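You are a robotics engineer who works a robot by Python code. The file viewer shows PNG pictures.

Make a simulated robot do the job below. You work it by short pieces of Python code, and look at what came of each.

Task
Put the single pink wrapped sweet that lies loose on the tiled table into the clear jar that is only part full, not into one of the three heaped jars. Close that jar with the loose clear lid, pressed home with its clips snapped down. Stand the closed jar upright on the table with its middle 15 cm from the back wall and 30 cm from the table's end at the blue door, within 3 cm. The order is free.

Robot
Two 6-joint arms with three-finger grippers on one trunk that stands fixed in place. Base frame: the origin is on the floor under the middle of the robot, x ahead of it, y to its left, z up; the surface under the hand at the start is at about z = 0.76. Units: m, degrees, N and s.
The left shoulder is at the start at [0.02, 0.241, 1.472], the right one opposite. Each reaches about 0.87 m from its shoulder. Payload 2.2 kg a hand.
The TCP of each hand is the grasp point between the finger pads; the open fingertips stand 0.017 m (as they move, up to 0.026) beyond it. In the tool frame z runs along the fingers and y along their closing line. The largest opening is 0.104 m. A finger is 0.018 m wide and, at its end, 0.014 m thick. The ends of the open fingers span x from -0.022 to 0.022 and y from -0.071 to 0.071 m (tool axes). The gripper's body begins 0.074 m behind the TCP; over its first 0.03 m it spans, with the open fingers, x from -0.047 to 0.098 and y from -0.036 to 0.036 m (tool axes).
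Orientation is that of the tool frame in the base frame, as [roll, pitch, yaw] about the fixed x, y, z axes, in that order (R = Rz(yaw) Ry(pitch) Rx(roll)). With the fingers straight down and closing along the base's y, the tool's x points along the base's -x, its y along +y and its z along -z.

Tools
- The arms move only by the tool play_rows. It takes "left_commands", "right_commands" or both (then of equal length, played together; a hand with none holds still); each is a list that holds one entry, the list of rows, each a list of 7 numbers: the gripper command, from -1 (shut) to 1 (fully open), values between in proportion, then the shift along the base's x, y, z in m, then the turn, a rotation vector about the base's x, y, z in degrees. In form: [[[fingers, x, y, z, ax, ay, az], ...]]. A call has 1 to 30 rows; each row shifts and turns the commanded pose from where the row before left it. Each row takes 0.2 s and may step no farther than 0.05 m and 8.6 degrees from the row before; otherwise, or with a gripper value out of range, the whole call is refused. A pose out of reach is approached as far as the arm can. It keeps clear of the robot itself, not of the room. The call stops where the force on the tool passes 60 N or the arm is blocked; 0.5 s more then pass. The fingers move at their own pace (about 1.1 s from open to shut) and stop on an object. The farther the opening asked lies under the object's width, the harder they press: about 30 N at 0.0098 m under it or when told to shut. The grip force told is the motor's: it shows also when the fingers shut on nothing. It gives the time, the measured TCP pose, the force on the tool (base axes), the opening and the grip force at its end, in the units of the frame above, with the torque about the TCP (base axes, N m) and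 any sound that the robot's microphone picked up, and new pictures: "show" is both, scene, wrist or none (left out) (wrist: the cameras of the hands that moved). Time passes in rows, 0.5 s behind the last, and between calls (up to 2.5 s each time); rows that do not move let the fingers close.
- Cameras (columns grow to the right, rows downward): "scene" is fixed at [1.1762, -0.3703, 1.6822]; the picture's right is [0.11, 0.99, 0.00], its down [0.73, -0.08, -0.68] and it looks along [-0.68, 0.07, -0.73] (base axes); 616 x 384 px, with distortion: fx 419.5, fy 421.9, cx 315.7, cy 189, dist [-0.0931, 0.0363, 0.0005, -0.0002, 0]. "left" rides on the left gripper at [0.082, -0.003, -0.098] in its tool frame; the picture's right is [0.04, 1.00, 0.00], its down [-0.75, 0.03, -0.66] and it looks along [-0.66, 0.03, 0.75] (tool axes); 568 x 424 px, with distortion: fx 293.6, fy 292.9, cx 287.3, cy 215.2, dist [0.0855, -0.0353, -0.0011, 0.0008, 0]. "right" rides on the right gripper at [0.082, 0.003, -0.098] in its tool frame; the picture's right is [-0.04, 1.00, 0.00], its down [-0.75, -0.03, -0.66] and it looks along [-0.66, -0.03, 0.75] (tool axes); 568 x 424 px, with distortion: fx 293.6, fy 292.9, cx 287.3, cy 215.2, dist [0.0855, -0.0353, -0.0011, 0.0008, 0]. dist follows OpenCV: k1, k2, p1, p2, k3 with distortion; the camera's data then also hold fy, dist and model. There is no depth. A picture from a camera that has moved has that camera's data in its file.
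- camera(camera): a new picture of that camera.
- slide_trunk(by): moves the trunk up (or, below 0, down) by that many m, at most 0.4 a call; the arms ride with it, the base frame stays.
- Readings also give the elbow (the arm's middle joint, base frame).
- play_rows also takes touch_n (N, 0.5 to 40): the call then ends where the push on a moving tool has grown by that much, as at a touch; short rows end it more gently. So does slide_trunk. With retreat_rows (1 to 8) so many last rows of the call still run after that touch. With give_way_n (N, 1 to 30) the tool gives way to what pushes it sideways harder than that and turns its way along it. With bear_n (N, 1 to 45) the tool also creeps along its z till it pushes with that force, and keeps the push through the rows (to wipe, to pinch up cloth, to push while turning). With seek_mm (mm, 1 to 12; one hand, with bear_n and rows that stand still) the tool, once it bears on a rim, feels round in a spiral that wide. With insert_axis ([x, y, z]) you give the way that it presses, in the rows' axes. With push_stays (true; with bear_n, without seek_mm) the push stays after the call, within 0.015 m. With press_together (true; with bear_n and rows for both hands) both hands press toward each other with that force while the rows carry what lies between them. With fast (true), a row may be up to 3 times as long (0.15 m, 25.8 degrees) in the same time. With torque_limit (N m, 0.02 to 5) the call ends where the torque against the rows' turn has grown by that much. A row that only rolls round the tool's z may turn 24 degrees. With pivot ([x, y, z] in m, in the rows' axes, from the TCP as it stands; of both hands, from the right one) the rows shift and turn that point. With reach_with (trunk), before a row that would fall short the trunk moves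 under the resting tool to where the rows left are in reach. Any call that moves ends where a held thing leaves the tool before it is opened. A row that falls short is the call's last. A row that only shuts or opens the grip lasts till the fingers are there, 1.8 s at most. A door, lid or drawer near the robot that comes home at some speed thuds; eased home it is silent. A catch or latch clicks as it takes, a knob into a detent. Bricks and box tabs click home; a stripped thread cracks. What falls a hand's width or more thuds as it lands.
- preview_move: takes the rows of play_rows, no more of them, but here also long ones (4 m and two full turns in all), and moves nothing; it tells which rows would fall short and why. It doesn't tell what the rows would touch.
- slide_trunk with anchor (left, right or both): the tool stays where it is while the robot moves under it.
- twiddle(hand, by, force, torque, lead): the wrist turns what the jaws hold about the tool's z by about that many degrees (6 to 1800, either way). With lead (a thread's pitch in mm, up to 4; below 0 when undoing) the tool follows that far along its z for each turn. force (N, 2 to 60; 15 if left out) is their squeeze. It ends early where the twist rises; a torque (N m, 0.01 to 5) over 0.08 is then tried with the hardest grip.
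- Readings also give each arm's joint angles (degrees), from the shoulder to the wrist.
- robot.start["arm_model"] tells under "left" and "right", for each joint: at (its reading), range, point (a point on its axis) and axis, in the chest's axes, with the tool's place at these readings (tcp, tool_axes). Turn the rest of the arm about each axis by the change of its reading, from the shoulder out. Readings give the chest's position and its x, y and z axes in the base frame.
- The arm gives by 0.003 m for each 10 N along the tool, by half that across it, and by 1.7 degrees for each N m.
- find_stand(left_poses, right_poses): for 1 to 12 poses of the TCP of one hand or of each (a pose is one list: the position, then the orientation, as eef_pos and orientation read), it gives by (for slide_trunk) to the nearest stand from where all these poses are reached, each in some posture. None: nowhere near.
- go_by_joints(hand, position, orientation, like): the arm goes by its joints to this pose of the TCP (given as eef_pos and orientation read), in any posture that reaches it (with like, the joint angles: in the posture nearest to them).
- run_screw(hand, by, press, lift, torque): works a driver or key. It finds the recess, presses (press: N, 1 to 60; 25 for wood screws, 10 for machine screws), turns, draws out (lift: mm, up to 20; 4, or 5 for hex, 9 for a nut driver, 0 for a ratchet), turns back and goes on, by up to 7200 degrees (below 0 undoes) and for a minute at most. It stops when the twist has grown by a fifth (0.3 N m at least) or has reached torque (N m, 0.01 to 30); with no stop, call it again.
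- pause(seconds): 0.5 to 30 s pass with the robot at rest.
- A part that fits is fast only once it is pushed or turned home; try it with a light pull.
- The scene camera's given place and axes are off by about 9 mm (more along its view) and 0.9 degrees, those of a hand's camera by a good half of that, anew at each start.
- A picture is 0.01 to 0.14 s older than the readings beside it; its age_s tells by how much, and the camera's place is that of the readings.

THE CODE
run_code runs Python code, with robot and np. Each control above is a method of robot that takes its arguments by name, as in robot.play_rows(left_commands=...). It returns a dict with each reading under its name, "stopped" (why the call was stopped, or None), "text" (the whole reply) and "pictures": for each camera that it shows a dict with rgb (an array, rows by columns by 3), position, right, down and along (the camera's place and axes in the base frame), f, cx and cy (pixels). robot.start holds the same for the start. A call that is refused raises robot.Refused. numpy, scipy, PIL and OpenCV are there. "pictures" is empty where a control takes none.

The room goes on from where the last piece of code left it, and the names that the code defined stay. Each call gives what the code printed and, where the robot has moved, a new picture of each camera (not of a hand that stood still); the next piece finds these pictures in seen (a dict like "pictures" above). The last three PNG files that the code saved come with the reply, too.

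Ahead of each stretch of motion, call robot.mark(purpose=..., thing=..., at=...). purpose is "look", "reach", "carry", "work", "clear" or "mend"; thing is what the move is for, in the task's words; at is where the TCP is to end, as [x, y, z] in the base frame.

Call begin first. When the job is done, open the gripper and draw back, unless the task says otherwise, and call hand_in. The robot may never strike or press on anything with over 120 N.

Request:
begin()

```text
The code runs in /workdir/runs/start0.
clock: 0.0
left_eef_pos: [0.5007, 0.2414, 1.0193]
left_orientation: [180.0, 0.0, 180.0]
left_ft_force: [-0.4, -0.2, -0.2]
left_ft_torque: [0.03, -0.02, 0.01]
left_grip_width: 0.1038
left_gripper_force: 0.0
left_joint angles: [24.1, 0.0, 0.0, 82.7, -0.1, -106.8, 0.0]
left_elbow: [0.188, 0.2415, 1.1694]
right_eef_pos: [0.3514, -0.5022, 1.1803]
right_orientation: [-180.0, 0.0, -179.9]
right_ft_force: [0.3, -0.2, 0.2]
right_ft_torque: [0.02, -0.02, -0.02]
right_grip_width: 0.1041
right_gripper_force: 0.1
right_joint angles: [-18.6, 97.0, 0.0, 110.1, 89.9, -70.1, 21.3]
right_elbow: [0.0633, -0.5811, 1.5029]
trunk travel left (down, up): [-0.663, 0.078]
chest position: [0.0003, -0.0015, 1.4719]
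chest axes: [[1.0, 0.0, -0.0017], [0.0, 1.0, 0.0002], [0.0017, -0.0002, 1.0]]
at 0 s; pictures: scene, right, left
```

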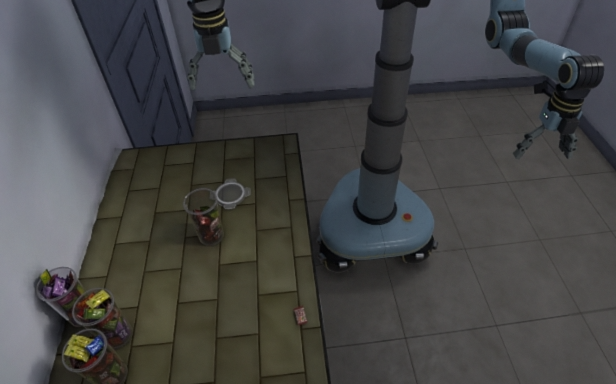

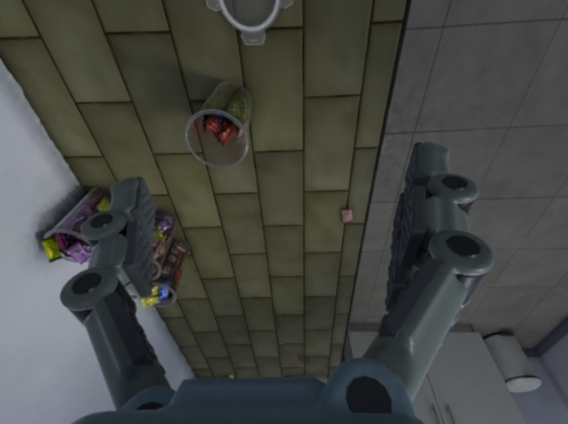

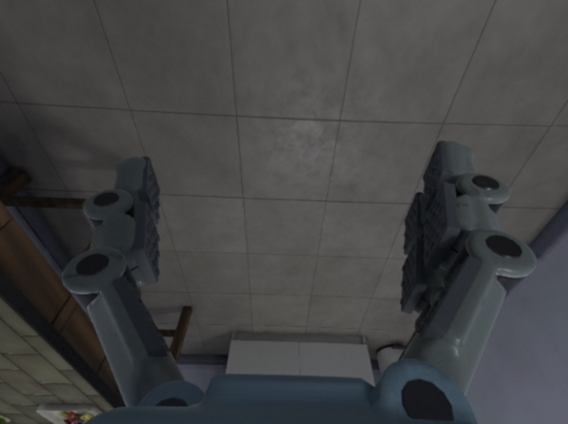

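```python
import cv2, json
from PIL import Image
S=robot.start
print(S.keys())
for k,v in S['pictures'].items():
    print(k,{a:(b if a!='rgb' else b.shape) for a,b in v.items()})
print(S['arm_model'])
def save(p,name,box=None,s=3):
    im=p['rgb'] if isinstance(p,dict) else p
    if box: im=im[box[1]:box[3],box[0]:box[2]]
    im=cv2.resize(np.asarray(im),None,fx=s,fy=s,interpolation=cv2.INTER_CUBIC)
    Image.fromarray(im).save(name)
save(S['pictures']['scene'],'s.png',s=3)
save(S['pictures']['right'],'r.png',s=3)
```

```text
dict_keys(['stopped', 'text', 'clock', 'left_eef_pos', 'left_orientation', 'left_ft_force', 'left_ft_torque', 'left_grip_width', 'left_gripper_force', 'left_joint angles', 'left_elbow', 'right_eef_pos', 'right_orientation', 'right_ft_force', 'right_ft_torque', 'right_grip_width', 'right_gripper_force', 'right_joint angles', 'right_elbow', 'trunk travel left (down, up)', 'chest position', 'chest axes', 'pictures', 'arm_model'])
scene {'position': array([ 1.1762, -0.3703,  1.6822]), 'right': array([0.1073, 0.9942, 0.    ]), 'down': array([ 0.7285, -0.0786, -0.6805]), 'along': array([-0.6766,  0.073 , -0.7327]), 'f': 419.5, 'cx': 315.7, 'cy': 189.0, 'fy': 421.9, 'dist': array([-0.0931,  0.0363,  0.0005, -0.0002,  0.    ]), 'model': 'radial', 'age_s': 0.096, 'rgb': (384, 616, 3)}
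right {'position': array([ 0.2691, -0.4989,  1.2787]), 'right': array([ 4.240e-02,  9.991e-01, -7.000e-04]), 'down': array([ 0.754 , -0.0315,  0.6561]), 'along': array([ 0.6555, -0.0283, -0.7547]), 'f': 293.6, 'cx': 287.3, 'cy': 215.2, 'fy': 292.9, 'dist': array([ 0.0855, -0.0353, -0.0011,  0.0008,  0.    ]), 'model': 'radial', 'age_s': 0.023, 'rgb': (424, 568, 3)}
left {'position': array([0.4191, 0.2373, 1.1184]), 'right': array([-0.0395,  0.9992, -0.    ]), 'down': array([0.7527, 0.0297, 0.6576]), 'along': array([ 0.6571,  0.026 , -0.7533]), 'f': 293.6, 'cx': 287.3, 'cy': 215.2, 'fy': 292.9, 'dist': array([ 0.0855, -0.0353, -0.0011,  0.0008,  0.    ]), 'model': 'radial', 'age_s': 0.021, 'rgb': (424, 568, 3)}
{'left': {'at': [24.15, -0.03, 0.0, 82.74, -0.05, -106.8, -0.03], 'range': [[-66.0, 170.0], [-23.0, 147.0], [0.0, 0.0], [2.0, 144.0], [-164.0, 164.0], [-115.0, 115.0], [-172.0, 172.0]], 'point': [[0.0195, 0.1704, 0.0002], [0.0195, 0.2414, 0.0002], [0.0617, 0.2413, -0.0937], [0.1878, 0.2412, -0.3005], [0.2936, 0.2411, -0.3001], [0.4997, 0.2411, -0.2374], [0.4998, 0.2412, -0.2924]], 'axis': [[0.0, -1.0, 0.0002], [0.9124, 0.0001, 0.4094], [0.0, 0.0, 0.0], [-0.0002, -1.0, 0.0007], [-0.9568, 0.0, -0.2908], [0.0, -1.0, -0.0002], [-0.0018, -0.0002, 1.0]], 'slides': [False, False, False, False, False, False, False], 'tcp': [0.5001, 0.2412, -0.4496], 'tool_axes': [[-1.0, 0.0005, -0.0018], [0.0005, 1.0, 0.0002], [0.0018, 0.0002, -1.0]]}, 'right': {'at': [-18.63, 97.02, 0.0, 110.14, 89.89, -70.07, 21.32], 'range': [[-66.0, 170.0], [-23.0, 147.0], [0.0, 0.0], [2.0, 144.0], [-164.0, 164.0], [-115.0, 115.0], [-172.0, 172.0]], 'point': [[0.0195, -0.17, 0.0003], [0.0195, -0.241, 0.0003], [0.0235, -0.3431, 0.0122], [0.0617, -0.5816, 0.0304], [0.1616, -0.5753, -0.0041], [0.3504, -0.5017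, -0.0772], [0.3505, -0.5017, -0.1322]], 'axis': [[0.0, -1.0, 0.0002], [-0.9477, 0.0, 0.3191], [0.0, 0.0, 0.0], [0.3167, 0.1223, 0.9406], [0.8764, 0.3416, -0.3395], [0.3635, -0.9316, 0.0008], [0.0017, -0.0002, -1.0]], 'slides': [False, False, False, False, False, False, False], 'tcp': [0.3508, -0.5017, -0.2894], 'tool_axes': [[-1.0, 0.0, -0.0017], [0.0, 1.0, -0.0002], [0.0017, -0.0002, -1.0]]}}
at 0 s; pictures: s.png, r.png
```

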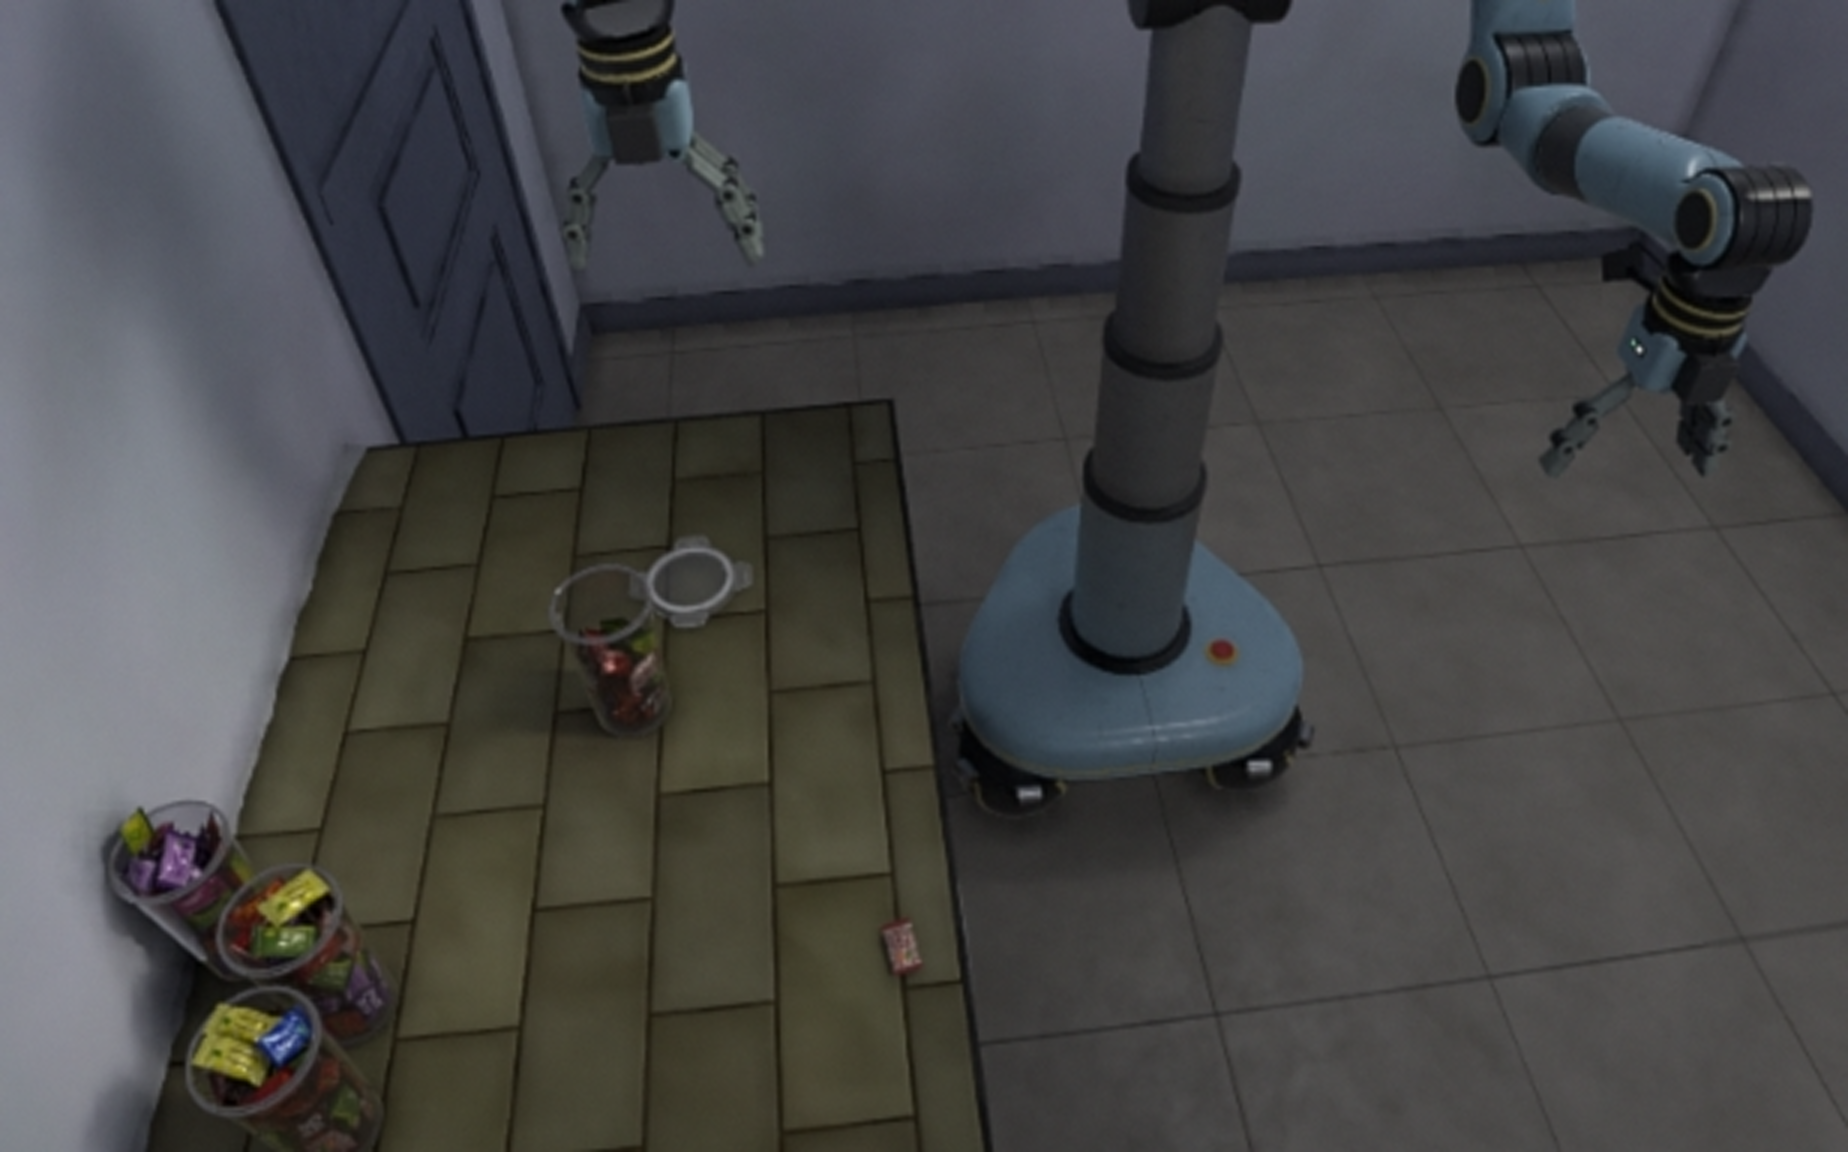

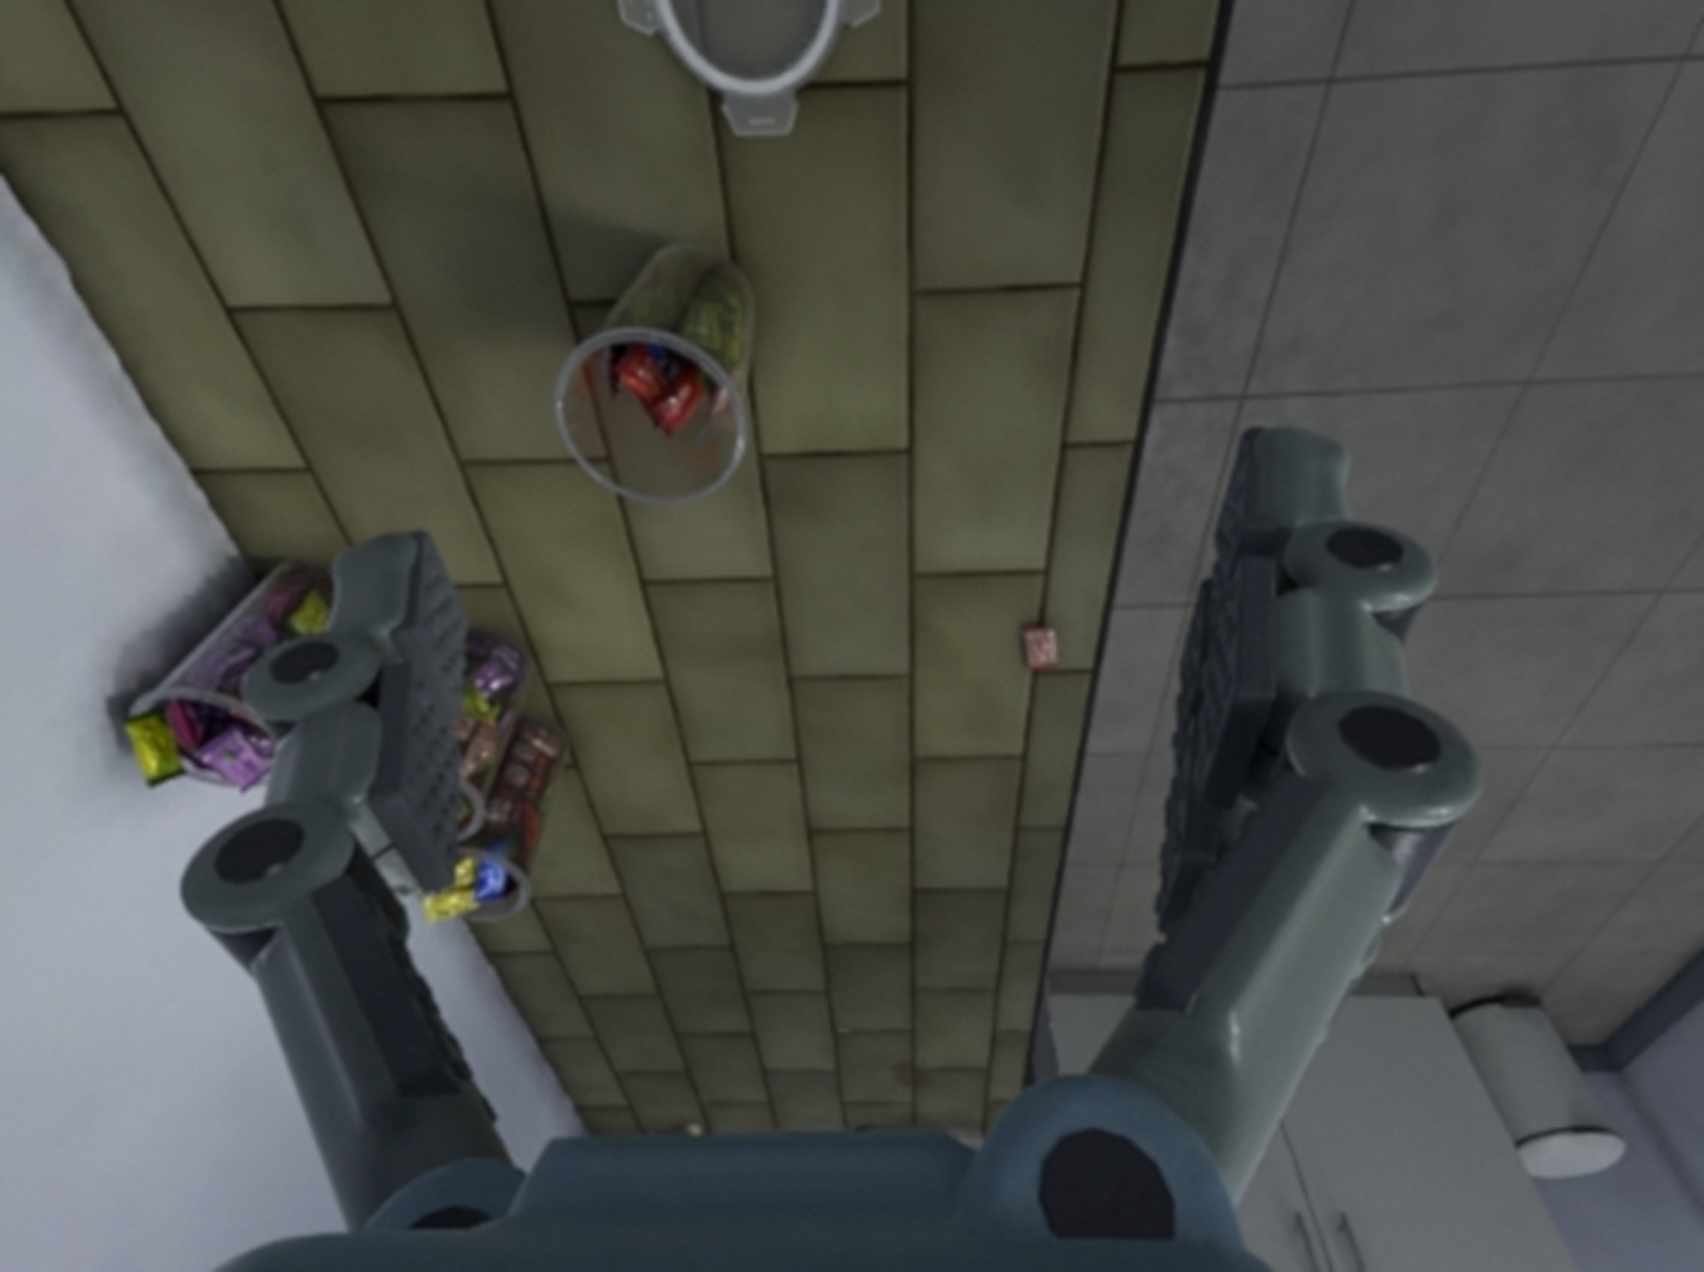

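```python
def K(p): return np.array([[p['f'],0,p['cx']],[0,p.get('fy',p['f']),p['cy']],[0,0,1]])
def Rm(p): return np.stack([p['right'],p['down'],p['along']],1)
def ray(p,uv):
    n=cv2.undistortPointsIter(np.array([[uv]],float),K(p),np.array(p['dist'],float),None,None,(3,100,1e-9))[0,0]
    d=Rm(p)@np.array([n[0],n[1],1]); return np.array(p['position']),d/np.linalg.norm(d)
def onz(p,uv,z):
    o,d=ray(p,uv); return o+d*(z-o[2])/d[2]
def proj(p,X):
    X=np.atleast_2d(X); c=(X-p['position'])@Rm(p)
    return cv2.projectPoints(c,np.zeros(3),np.zeros(3),K(p),np.array(p['dist'],float))[0][:,0]
def tri(*obs):
    A=np.zeros((3,3));b=np.zeros(3);rs=[]
    for p,uv in obs:
        o,d=ray(p,uv);M=np.eye(3)-np.outer(d,d);A+=M;b+=M@o;rs.append((o,M))
    X=np.linalg.solve(A,b); return X,[round(float(np.linalg.norm(M@(X-o))),4) for o,M in rs]
np.set_printoptions(precision=4,suppress=True)
s0=S['pictures']['scene'];r0=S['pictures']['right']
def u(x,y,s=3): return ((x+.5)/s-.5,(y+.5)/s-.5)
print('sweet',tri((s0,u(901,946)),(r0,u(1040,647))))
print('rim',tri((s0,u(603,605)),(r0,u(652,414))))
print('tile',tri((s0,u(769,784)),(r0,u(908,451))))
print('tile',tri((s0,u(660,792)),(r0,u(762,456))))
print('tile',tri((s0,u(777,884)),(r0,u(913,574))))
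print('tile',tri((s0,u(888,873)),(r0,u(1045,570))))
print('tile',tri((s0,u(772,691)),(r0,u(914,292))))
print('tile',tri((s0,u(871,682)),(r0,u(1081,286))))
print('tile',tri((s0,u(436,815)),(r0,u(466,462))))
print('tile',tri((s0,u(349,731)),(r0,u(231,308))))
print('tile',tri((s0,u(387,572)),(r0,u(-1,-1))))
for n,uv in dict(c1=(891,400),c2=(366,448),w1=(290,660),w2=(240,830),w3=(150,1150),e=(987,1150),lid=(690,580),jb=(632,700)).items():
    print(n,onz(s0,u(*uv),.76))
for uv in [(0,172),(190,468),(243,558),(480,940),(580,1120)]: print(onz(r0,u(*uv),.76))
save(s0,'a.png',(170,165,270,255),10)
save(r0,'b.png',(170,0,310,180),7)
```

```text
sweet (array([ 0.7247, -0.3696,  0.7603]), [0.0112, 0.0112])
rim (array([ 0.4548, -0.5952,  0.8921]), [0.0106, 0.0106])
tile (array([ 0.5555, -0.4712,  0.7511]), [0.0104, 0.0104])
tile (array([ 0.5537, -0.5669,  0.7533]), [0.0112, 0.0112])
tile (array([ 0.6547, -0.4671,  0.7531]), [0.0117, 0.0117])
tile (array([ 0.6555, -0.3731,  0.7537]), [0.0094, 0.0094])
tile (array([ 0.4539, -0.4671,  0.7508]), [0.0104, 0.0104])
tile (array([ 0.4552, -0.3728,  0.7518]), [0.0086, 0.0086])
tile (array([ 0.5534, -0.7624,  0.7504]), [0.0108, 0.0108])
tile (array([ 0.4524, -0.8596,  0.7505]), [0.0114, 0.0114])
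tile (array([ 0.3058, -0.8381,  0.8118]), [0.0181, 0.0181])
c1 [ 0.0584 -0.3154  0.76  ]
c2 [ 0.0729 -0.9074  0.76  ]
w1 [ 0.3757 -0.9182  0.76  ]
w2 [ 0.5631 -0.9169  0.76  ]
w3 [ 0.8307 -0.9141  0.76  ]
e [ 0.8849 -0.3111  0.76  ]
lid [ 0.3131 -0.5355  0.76  ]
jb [ 0.4568 -0.5843  0.76  ]
[ 0.3782 -0.948   0.76  ]
[ 0.5495 -0.9448  0.76  ]
[ 0.6199 -0.9473  0.76  ]
[ 1.1194 -0.9455  0.76  ]
[ 1.5847 -0.9525  0.76  ]
at 0 s; pictures: a.png, b.png
```

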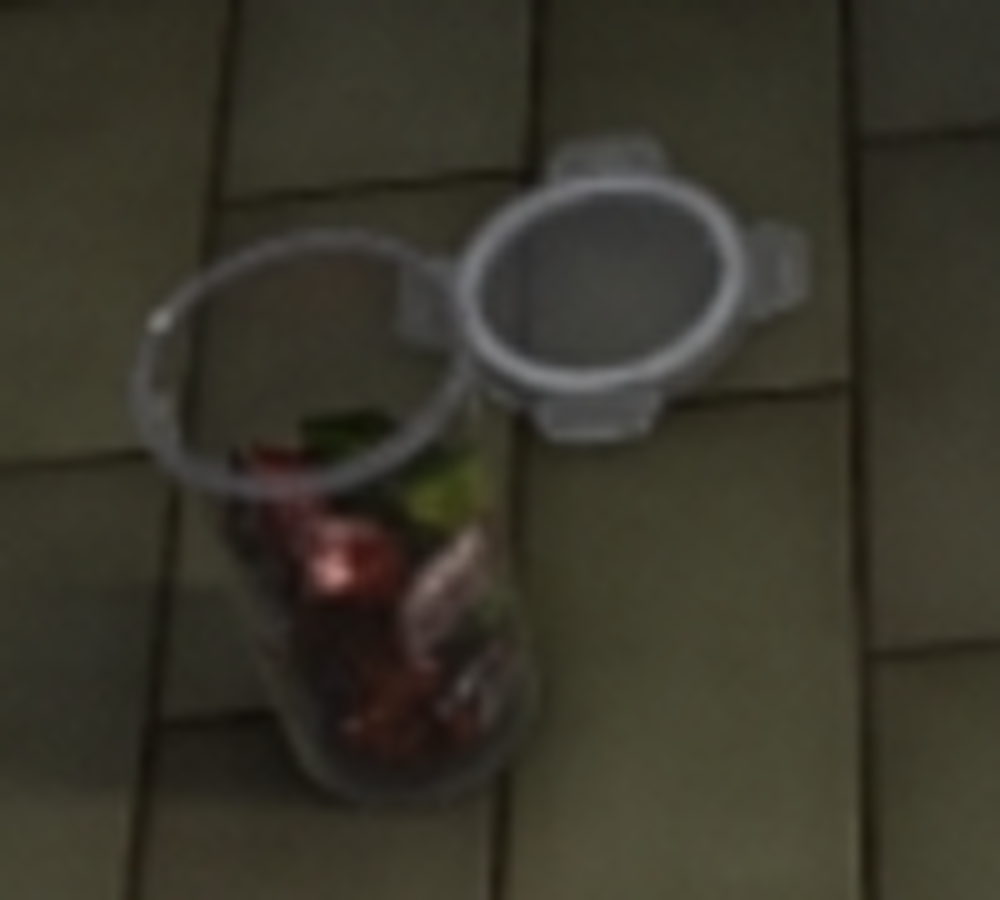

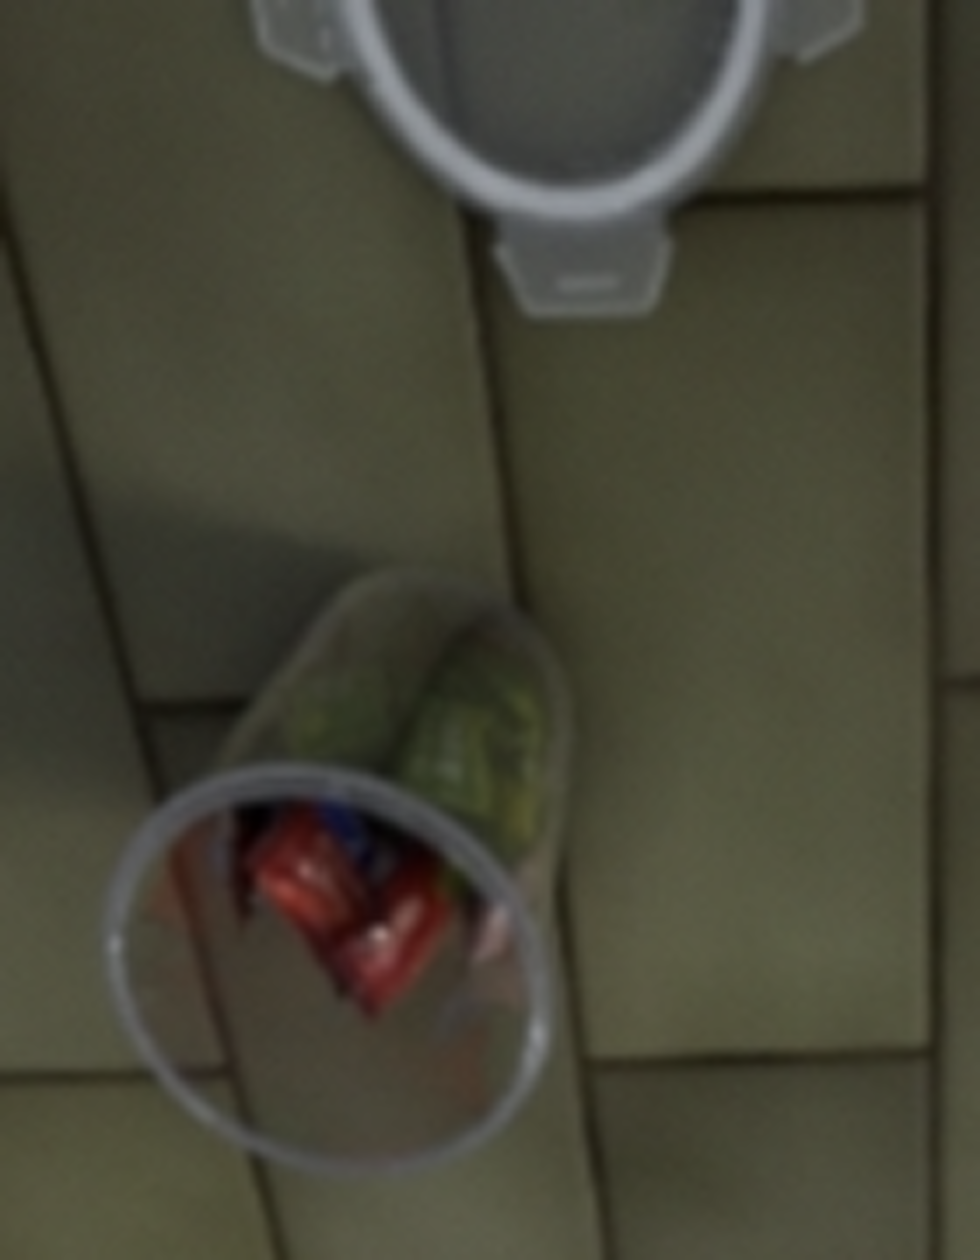

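```python
from scipy.spatial.transform import Rotation as Ro
from scipy.optimize import least_squares
def eul(e): return Ro.from_euler('xyz',e,degrees=True).as_matrix()
def toeul(R): return Ro.from_matrix(R).as_euler('xyz',degrees=True)
def draw(p,pts,name,box=None,s=4,gain=1.0,col=(255,0,0),r=2):
    im=p['rgb']; box=box or (0,0,im.shape[1],im.shape[0])
    im=np.clip(im[box[1]:box[3],box[0]:box[2]].astype(float)*gain,0,255).astype(np.uint8)
    im=cv2.resize(im,None,fx=s,fy=s,interpolation=cv2.INTER_CUBIC)
    if pts is not None and len(pts):
      for q in proj(p,np.array(pts)):
        if abs(q).max()<5000: cv2.circle(im,(int(round((q[0]-box[0]+.5)*s-.5)),int(round((q[1]-box[1]+.5)*s-.5))),r,col,-1)
    Image.fromarray(im).save(name)
pts=[]
for h in ['left','right']:
    P=np.array(S[h+'_eef_pos']);R=eul(S[h+'_orientation'])
    for t in [[0,0,0],[0,.052,.017],[0,-.052,.017],[0,.066,.017],[0,-.066,.017],[0,0,-.074],[0,0,-.12],[0,0,-.157],[0,0,-.212]]:
        pts.append(P+R@np.array(t))
for z in np.arange(0.2,1.4,.1): pts.append([0,0,z])
draw(s0,pts,'a.png',(170,0,280,100),9,1.6)
draw(s0,pts,'b.png',(490,50,616,170),8,1.6)
draw(s0,pts,'c.png',(300,0,460,290),4,1.6)
AM=S['arm_model']['right']
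def fk(q,chest=np.array(S['chest position']),full=False):
    R=np.eye(3);t=np.zeros(3);js=[]
    for i in range(7):
        a=np.array(AM['axis'][i]);p=np.array(AM['point'][i])
        js.append(R@p+t+chest)
        if i==2: continue
        Ri=Ro.from_rotvec(a/np.linalg.norm(a)*np.radians(q[i]-AM['at'][i])).as_matrix()
        t=t+R@(p-Ri@p);R=R@Ri
    P=R@np.array(AM['tcp'])+t+chest;T=R@np.array(AM['tool_axes']).T
    return (P,T,np.array(js)) if full else (P,T)
for e in [2,5,10,20,30,40]:
    q=list(AM['at']);q[3]=e
    js=fk(q,full=True)[2];print(e,np.linalg.norm(js[5]-js[1]))
```

```text
2 0.6609721584965506
5 0.6620372822963627
10 0.6628055715594148
20 0.6605639566351996
30 0.6533030478542627
40 0.6410783761418034
at 0 s; pictures: a.png, b.png, c.png
```

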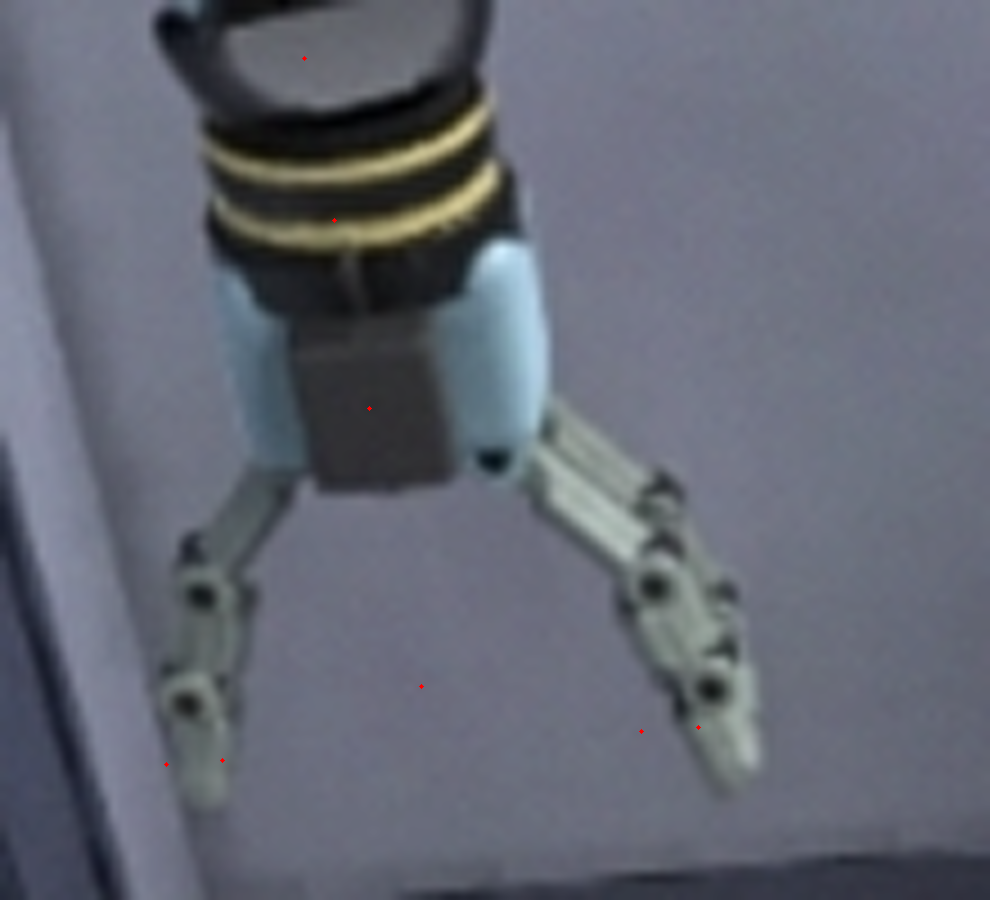

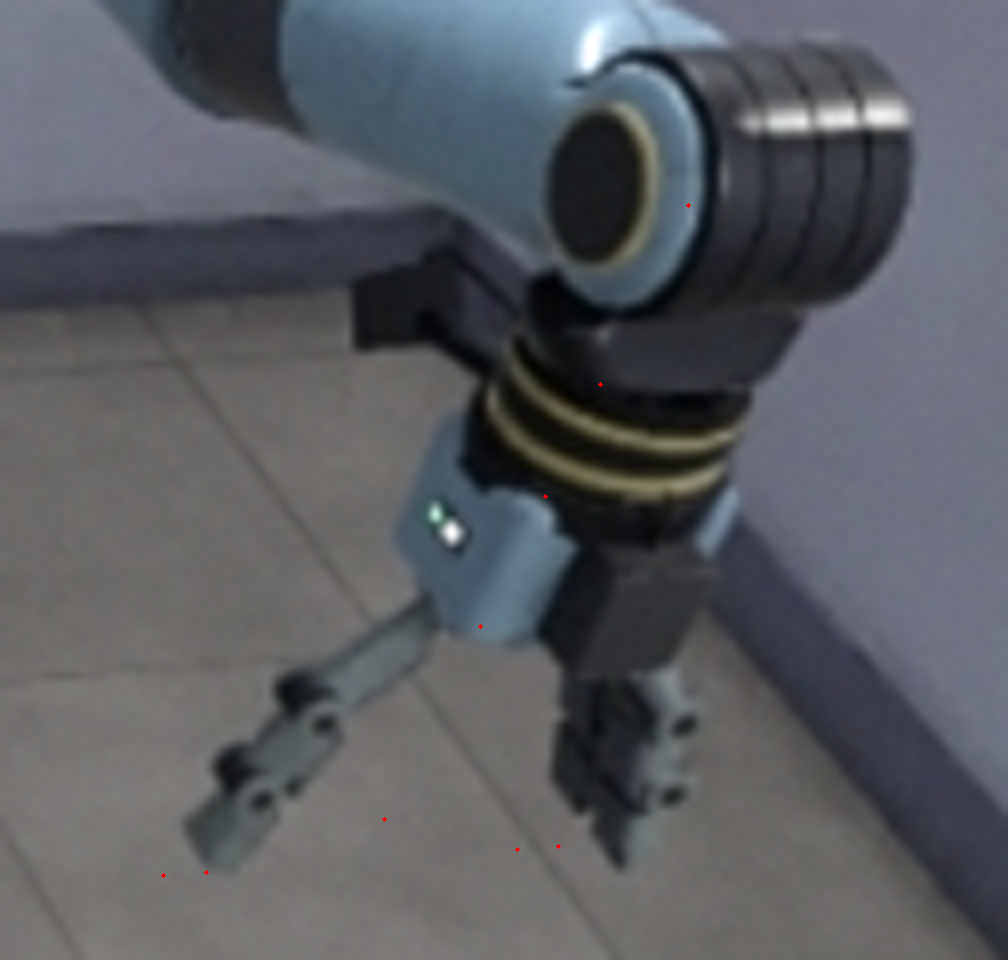

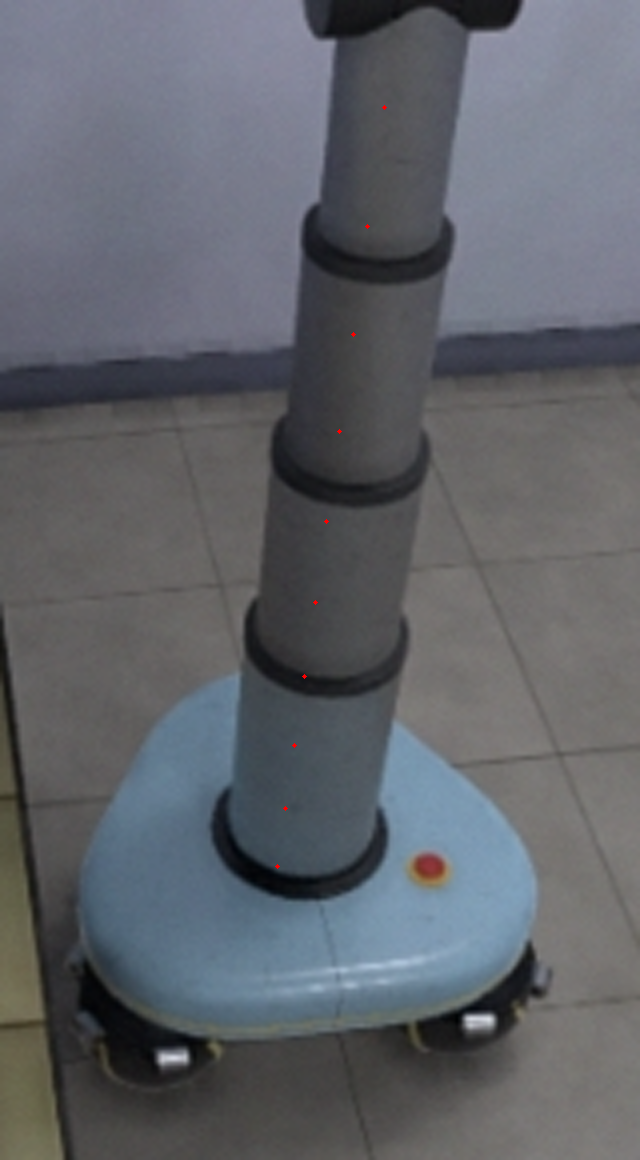

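```python
lo=np.array([r[0] for r in AM['range']],float);hi=np.array([r[1] for r in AM['range']],float)
idx=[0,1,3,4,5,6]
D=eul([180,0,180])
def rv(v): return Ro.from_rotvec(np.array(v,float),degrees=True).as_matrix()
def ik(P,T,cz,q0=None):
    q0=np.array(q0 if q0 is not None else AM['at'],float); ch=np.array([0.0003,-0.0015,cz])
    def f(x):
        q=np.zeros(7);q[idx]=x;p,t=fk(q,ch)
        return np.r_[(p-P)*1000,Ro.from_matrix(t@T.T).as_rotvec(degrees=True)*3]
    r=least_squares(f,np.clip(q0[idx],lo[idx]+.01,hi[idx]-.01),bounds=(lo[idx],hi[idx]))
    q=np.zeros(7);q[idx]=r.x
    return q.round(1),round(float(np.linalg.norm(r.fun)),1),fk(q,ch,True)[2][3].round(3)
poses={'sweet20':([.725,-.37,.775],rv([0,-20,0])@D),'sweet24':([.725,-.37,.775],rv([0,-24,0])@D),'presweet':([.69,-.37,.86],rv([0,-20,0])@D),
'jar':([.455,-.595,.94],D),'jar20':([.455,-.595,.94],rv([0,-20,0])@D),'lid45':([.31,-.545,.775],rv([0,0,45])@D),'lid-45':([.31,-.545,.775],rv([0,0,-45])@D),'lidup':([.31,-.545,.95],rv([0,0,-45])@D),
'jar-90':([.455,-.595,.9],rv([0,0,-90])@D),'tgt':([.366,-.78,.88],rv([0,0,-90])@D),'tgtup':([.366,-.78,.91],rv([0,0,-90])@D)}
for cz in [1.072,1.15]:
    print(cz)
    for n,(P,T) in poses.items(): print(' ',n,*ik(np.array(P),T,cz))
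print(robot.find_stand(right_poses=[list(P)+list(toeul(T)) for P,T in poses.values()])['text'])
def ortho(p,x0,x1,y0,y1,z,res=.001):
    xs=np.arange(x0,x1,res);ys=np.arange(y0,y1,res)
    X,Y=np.meshgrid(xs,ys,indexing='ij');W=np.c_[X.ravel(),Y.ravel(),np.full(X.size,z)]
    c=(W-p['position'])@Rm(p);n=c[:,:2]/np.maximum(c[:,2:],1e-3)
    k1,k2,p1,p2,k3=p['dist'];r2=(n**2).sum(1);g=1+k1*r2+k2*r2*r2
    U=p['f']*(n[:,0]*g+2*p1*n[:,0]*n[:,1]+p2*(r2+2*n[:,0]**2))+p['cx'];V=p['fy']*(n[:,1]*g+p1*(r2+2*n[:,1]**2)+2*p2*n[:,0]*n[:,1])+p['cy']
    U[r2>1.7]=-10
    return cv2.remap(p['rgb'],U.reshape(X.shape).astype(np.float32),V.reshape(X.shape).astype(np.float32),cv2.INTER_CUBIC)
o=np.hstack([ortho(p,0,1,-1.0,-.28,.755) for p in (s0,r0)])
Image.fromarray(np.clip(o*1.7,0,255).astype(np.uint8)).save('a.png')
save(s0,'b.png',(280,295,320,335),16);save(r0,'c.png',(327,195,367,235),16)
```

```text
1.072
  sweet20 [ 66.2  11.7   0.   30.6   8.2 -77.5 -10.2] 0.0 [ 0.34  -0.312  0.965]
  sweet24 [ 60.6  12.2   0.   40.5  10.  -78.   -9.4] 0.0 [ 0.327 -0.315  0.934]
  presweet [ 61.2  13.5   0.   56.1  10.3 -98.   -7.6] 0.0 [ 0.327 -0.323  0.938]
  jar [-32.3 130.4   0.   73.4 136.4 -69.2 -13.4] 0.0 [ 0.164 -0.504  1.244]
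  jar20 [ -9.2 109.4   0.   90.  109.4 -60.8  -0. ] 0.0 [ 0.068 -0.566  1.18 ]
  lid45 [-15.4  90.    0.  104.   86.9 -82.2 -30.6] 27.6 [ 0.049 -0.586  1.064]
  lid-45 [-15.4  90.    0.  104.   86.9 -82.2  59.4] 27.6 [ 0.049 -0.586  1.064]
  lidup [  15.6   90.     0.   104.    94.6 -112.    59.8] 27.4 [ 0.049 -0.586  1.081]
  jar-90 [-36.1 129.3   0.   74.8 136.  -64.3  77. ] 0.0 [ 0.172 -0.508  1.23 ]
  tgt [-48.4 116.8   0.   41.  142.1 -74.7  45.7] 0.0 [ 0.156 -0.549  1.153]
  tgtup [-44.9 117.5   0.   39.9 140.1 -78.4  46. ] 0.0 [ 0.153 -0.547  1.163]
1.15
  sweet20 [ 69.1  11.    0.   10.5   8.3 -59.4 -12.4] 4.3 [ 0.345 -0.308  1.059]
  sweet24 [ 61.3  11.5   0.   25.2  10.2 -63.4 -11.6] 0.0 [ 0.329 -0.311  1.015]
  presweet [ 55.3  13.2   0.   53.1  10.8 -89.1  -7.9] 0.0 [ 0.312 -0.321  0.985]
  jar [-40.6 128.9   0.   75.3 136.7 -59.4 -13.3] 0.0 [ 0.183 -0.509  1.294]
  jar20 [-18.3 106.3   0.   91.1 105.4 -51.4   1.4] 0.0 [ 0.079 -0.572  1.232]
  lid45 [-28.7  90.    0.  103.2  83.2 -64.3 -30.2] 8.8 [ 0.046 -0.586  1.136]
  lid-45 [-28.7  90.    0.  103.2  83.1 -64.3  59.9] 8.8 [ 0.046 -0.586  1.136]
  lidup [   1.6   90.     0.   104.4   91.3 -100.5   59.5] 34.9 [ 0.05  -0.586  1.151]
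  jar-90 [-46.3 129.3   0.   74.9 138.8 -54.3  75.6] 0.0 [ 0.198 -0.508  1.278]
  tgt [-63.2 117.7   0.   39.4 154.1 -66.2  41.6] 0.0 [ 0.176 -0.546  1.195]
  tgtup [-56.6 117.    0.   40.8 148.3 -69.2  43.8] 0.0 [ 0.166 -0.548  1.211]
by: None
at 0 s; pictures: scene, a.png, b.png, c.png
```

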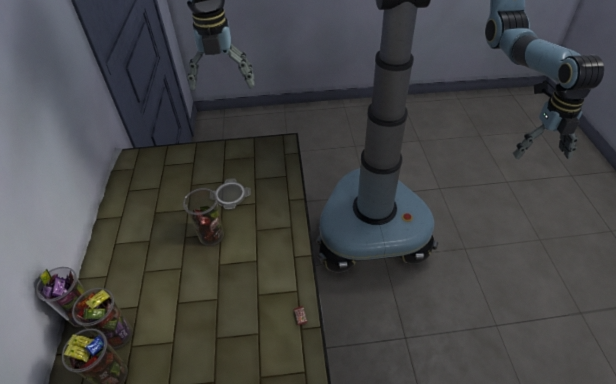

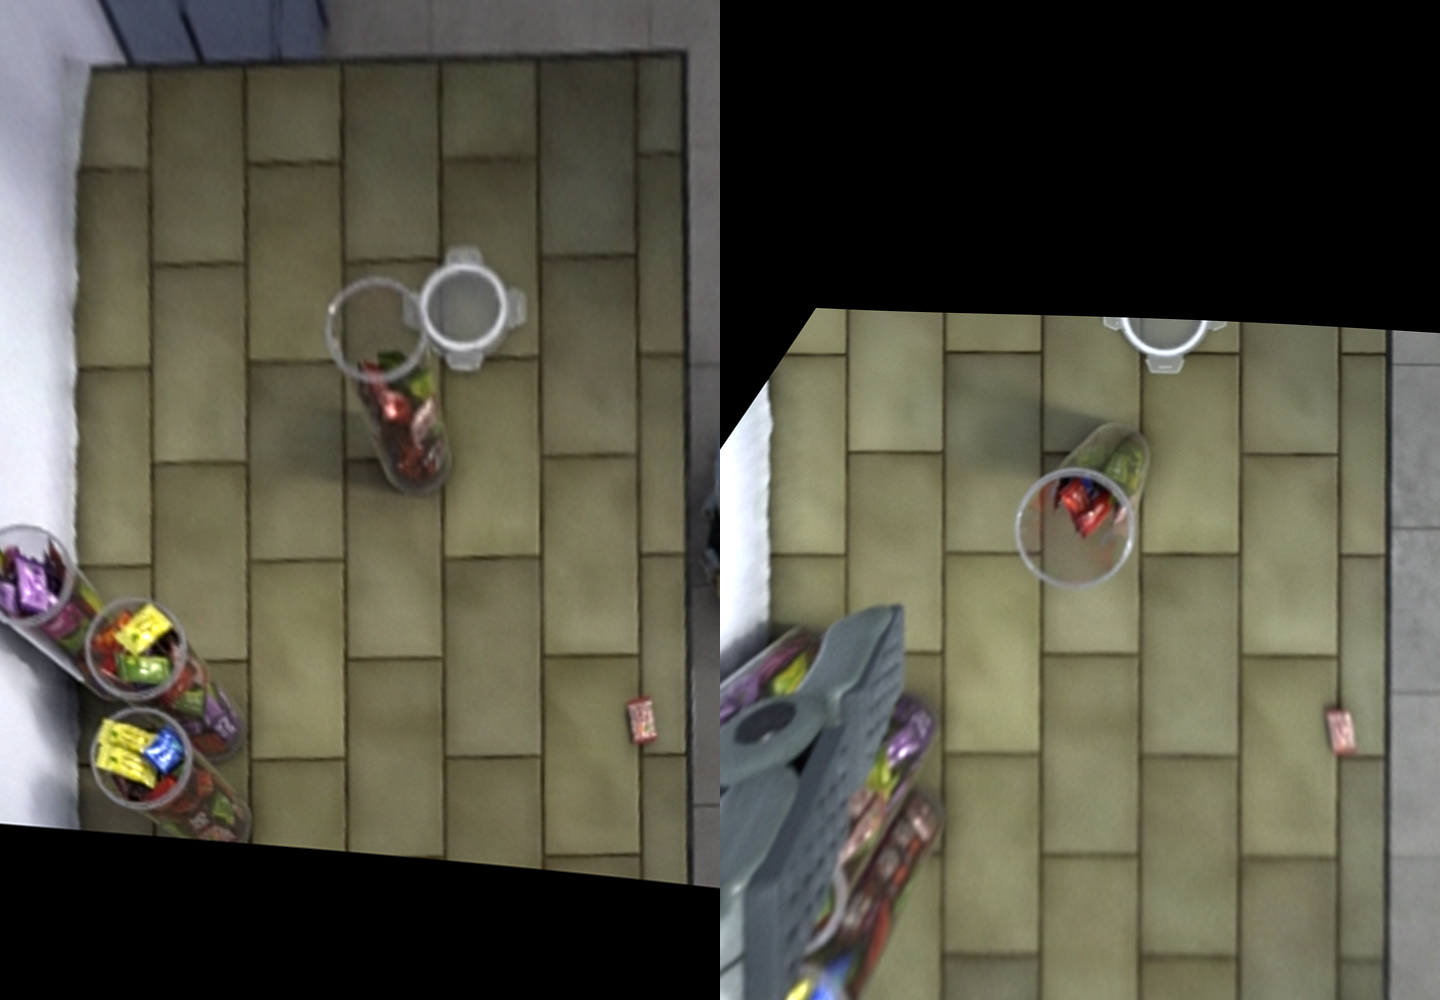

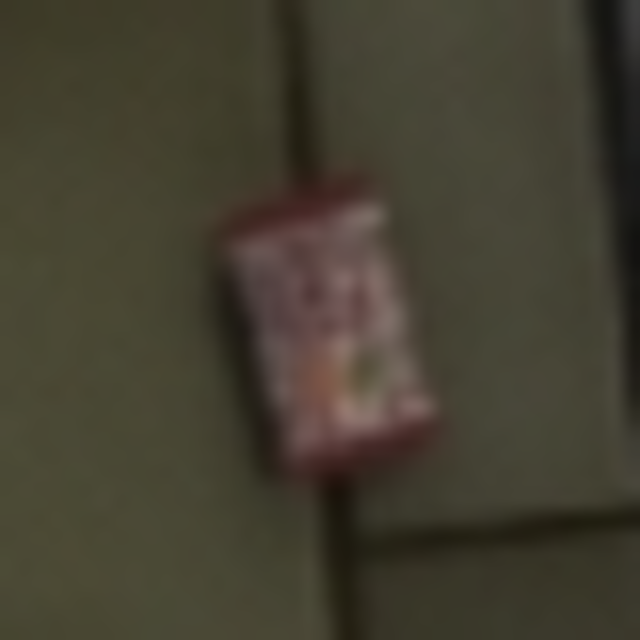

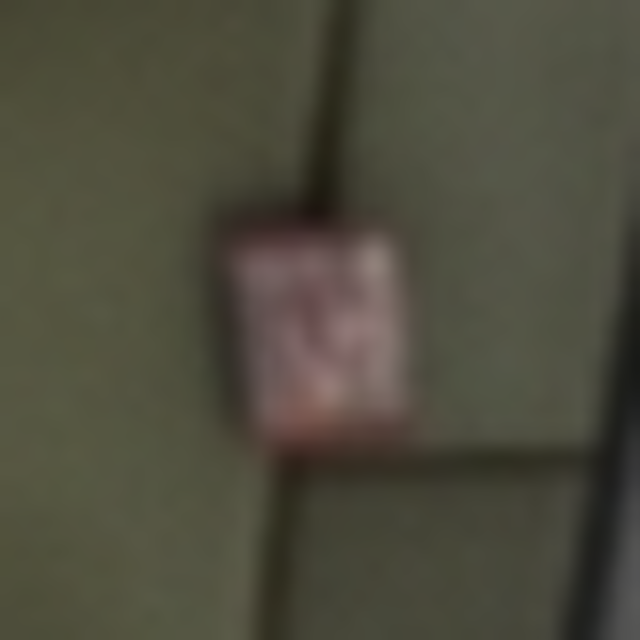

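```python
qd=[40,45,0,70,45,-90,0]
poses={'sweet20':([.725,-.375,.775],rv([0,-20,0])@D),'sweet26':([.725,-.375,.775],rv([0,-26,0])@D),
'jar':([.455,-.6,.92],D),'jar20':([.455,-.6,.94],rv([0,-20,0])@D),'lid':([.31,-.55,.775],D),'lidup':([.33,-.555,.94],D),
'jarlow':([.455,-.6,.88],D),'tgt':([.366,-.79,.88],D),'tgtup':([.366,-.79,.91],D)}
for cz in [1.072,1.15,1.2,1.25,1.3]:
    print(cz)
    for n,(P,T) in poses.items(): print(' ',n,*ik(np.array(P),T,cz,qd))
for n,(P,T) in poses.items():
    print(n,robot.find_stand(right_poses=[list(P)+list(toeul(T))])['text'])
```

```text
1.072
  sweet20 [ 66.7  12.1   0.   29.6   8.5 -77.1 -10.7] 0.0 [ 0.34  -0.314  0.967]
  sweet26 [ 58.6  12.9   0.   43.7  11.1 -77.3  -9.5] 0.0 [ 0.321 -0.319  0.924]
  jar [  37.9   60.5    0.    82.8   57.5 -115.    -6.9] 29.7 [ 0.147 -0.541  0.958]
  jar20 [  30.4   70.7    0.    89.    70.5 -100.1   -0.9] 0.0 [ 0.104 -0.566  0.99 ]
  lid [-15.4  90.    0.  103.   87.2 -82.3  13.3] 28.1 [ 0.049 -0.586  1.064]
  lidup [  13.6   90.     0.   101.5   93.2 -107.7   12. ] 17.3 [ 0.049 -0.586  1.08 ]
  jarlow [  36.6   57.     0.    79.9   52.6 -115.    -9.3] 18.6 [ 0.156 -0.53   0.94 ]
  tgt [  60.8   61.9    0.    34.8   26.9 -108.   -49.6] 0.0 [ 0.176 -0.545  1.02 ]
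  tgtup [  67.3   61.3    0.    33.4   21.2 -110.7  -51.5] 0.0 [ 0.184 -0.543  1.037]
1.15
  sweet20 [ 69.1  11.4   0.   10.5   8.6 -59.3 -12.9] 4.9 [ 0.345 -0.311  1.059]
  sweet26 [ 58.3  12.1   0.   30.4  11.4 -63.7 -11.6] 0.0 [ 0.321 -0.315  1.   ]
  jar [  36.1   53.3    0.    76.4   47.4 -115.   -12. ] 7.7 [ 0.165 -0.518  1.003]
  jar20 [ 15.   73.7   0.   90.2  73.7 -85.1   0.2] 0.0 [ 0.074 -0.572  1.065]
  lid [-28.7  90.    0.  102.3  83.7 -64.3  13.8] 9.3 [ 0.046 -0.586  1.136]
  lidup [  0.1  90.    0.  101.7  90.6 -96.1  11.8] 23.2 [ 0.05  -0.586  1.15 ]
  jarlow [  34.6   50.5    0.    73.3   43.7 -113.1  -14. ] 0.0 [ 0.169 -0.507  0.988]
  tgt [ 50.2  61.    0.   32.8  34.5 -99.  -48.1] 0.0 [ 0.167 -0.543  1.067]
  tgtup [  53.1   61.8    0.    34.5   32.8 -102.7  -48.1] 0.0 [ 0.168 -0.545  1.077]
1.2
  sweet20 [ 64.4  11.1   0.   10.5   9.5 -52.3 -13.1] 16.0 [ 0.337 -0.309  1.083]
  sweet26 [ 63.6  11.4   0.   10.5  11.9 -48.4 -14.8] 4.6 [ 0.335 -0.311  1.078]
  jar [  33.7   50.2    0.    72.9   43.6 -111.9  -14.1] 0.0 [ 0.167 -0.506  1.034]
  jar20 [  9.8  71.2   0.   89.2  71.3 -79.6  -0.7] 0.0 [ 0.069 -0.567  1.096]
  lid [-21.4  73.2   0.   99.5  70.  -71.6   9.5] 0.0 [ 0.012 -0.571  1.097]
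  lidup [ -8.5  90.    0.  101.7  88.8 -87.1  11.7] 21.0 [ 0.05  -0.586  1.196]
  jarlow [  30.6   48.7    0.    70.8   42.6 -107.1  -15. ] 0.0 [ 0.161 -0.5    1.021]
  tgt [ 49.5  58.7   0.   26.1  33.7 -91.8 -50.1] 0.0 [ 0.175 -0.536  1.108]
  tgtup [ 49.2  60.2   0.   30.8  34.8 -96.3 -48.6] 0.0 [ 0.169 -0.54   1.112]
1.25
  sweet20 [ 59.9  10.7   0.   10.5  10.3 -45.1 -13.3] 30.4 [ 0.327 -0.306  1.107]
  sweet26 [ 58.9  10.9   0.   10.5  12.9 -40.8 -15.2] 20.0 [ 0.324 -0.308  1.103]
  jar [  29.9   48.2    0.    70.1   42.2 -105.8  -15.3] 0.0 [ 0.16  -0.498  1.067]
  jar20 [  7.4  66.3   0.   86.9  67.  -76.2  -2.9] 0.0 [ 0.068 -0.557  1.118]
  lid [-15.   59.8   0.   93.2  59.1 -76.6   2.9] 0.0 [ 0.004 -0.539  1.076]
  lidup [-17.   90.    0.  101.4  86.9 -77.   11.9] 14.0 [ 0.049 -0.586  1.242]
  jarlow [  28.1   46.1    0.    66.7   40.3 -101.   -16.9] 0.0 [ 0.159 -0.49   1.055]
  tgt [ 56.4  55.5   0.   10.5  27.4 -80.4 -55.1] 2.5 [ 0.199 -0.525  1.168]
  tgtup [ 51.8  57.3   0.   20.5  31.3 -87.9 -52.1] 0.0 [ 0.184 -0.531  1.16 ]
1.3
  sweet20 [ 55.5  10.2   0.   10.5  10.9 -38.1 -13.4] 48.6 [ 0.315 -0.303  1.134]
  sweet26 [ 54.5  10.4   0.   10.5  13.7 -33.7 -15.5] 39.4 [ 0.312 -0.304  1.129]
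  jar [ 27.8  45.5   0.   65.7  39.8 -99.7 -17.3] 0.0 [ 0.159 -0.487  1.102]
  jar20 [  6.6  60.5   0.   83.3  62.1 -73.4  -6.1] 0.0 [ 0.07  -0.541  1.136]
  lid [-10.9  50.6   0.   85.5  51.3 -76.3  -3.5] 0.0 [ 0.009 -0.508  1.081]
  lidup [-25.4  90.    0.  101.1  84.9 -65.7  12.2] 2.3 [ 0.047 -0.586  1.287]
  jarlow [ 27.2  43.    0.   60.7  37.5 -94.6 -19.5] 0.0 [ 0.162 -0.476  1.091]
  tgt [ 50.   53.8   0.   10.5  32.1 -73.6 -54.6] 11.4 [ 0.195 -0.519  1.193]
  tgtup [ 53.8  54.9   0.   10.5  29.4 -77.8 -54.9] 5.8 [ 0.197 -0.523  1.208]
sweet20 by: -0.5
sweet26 by: -0.5
jar by: -0.4
jar20 by: -0.2
lid by: -0.2
lidup by: -0.1
jarlow by: -0.4
tgt by: -0.4
tgtup by: None
at 0 s; pictures: scene
```

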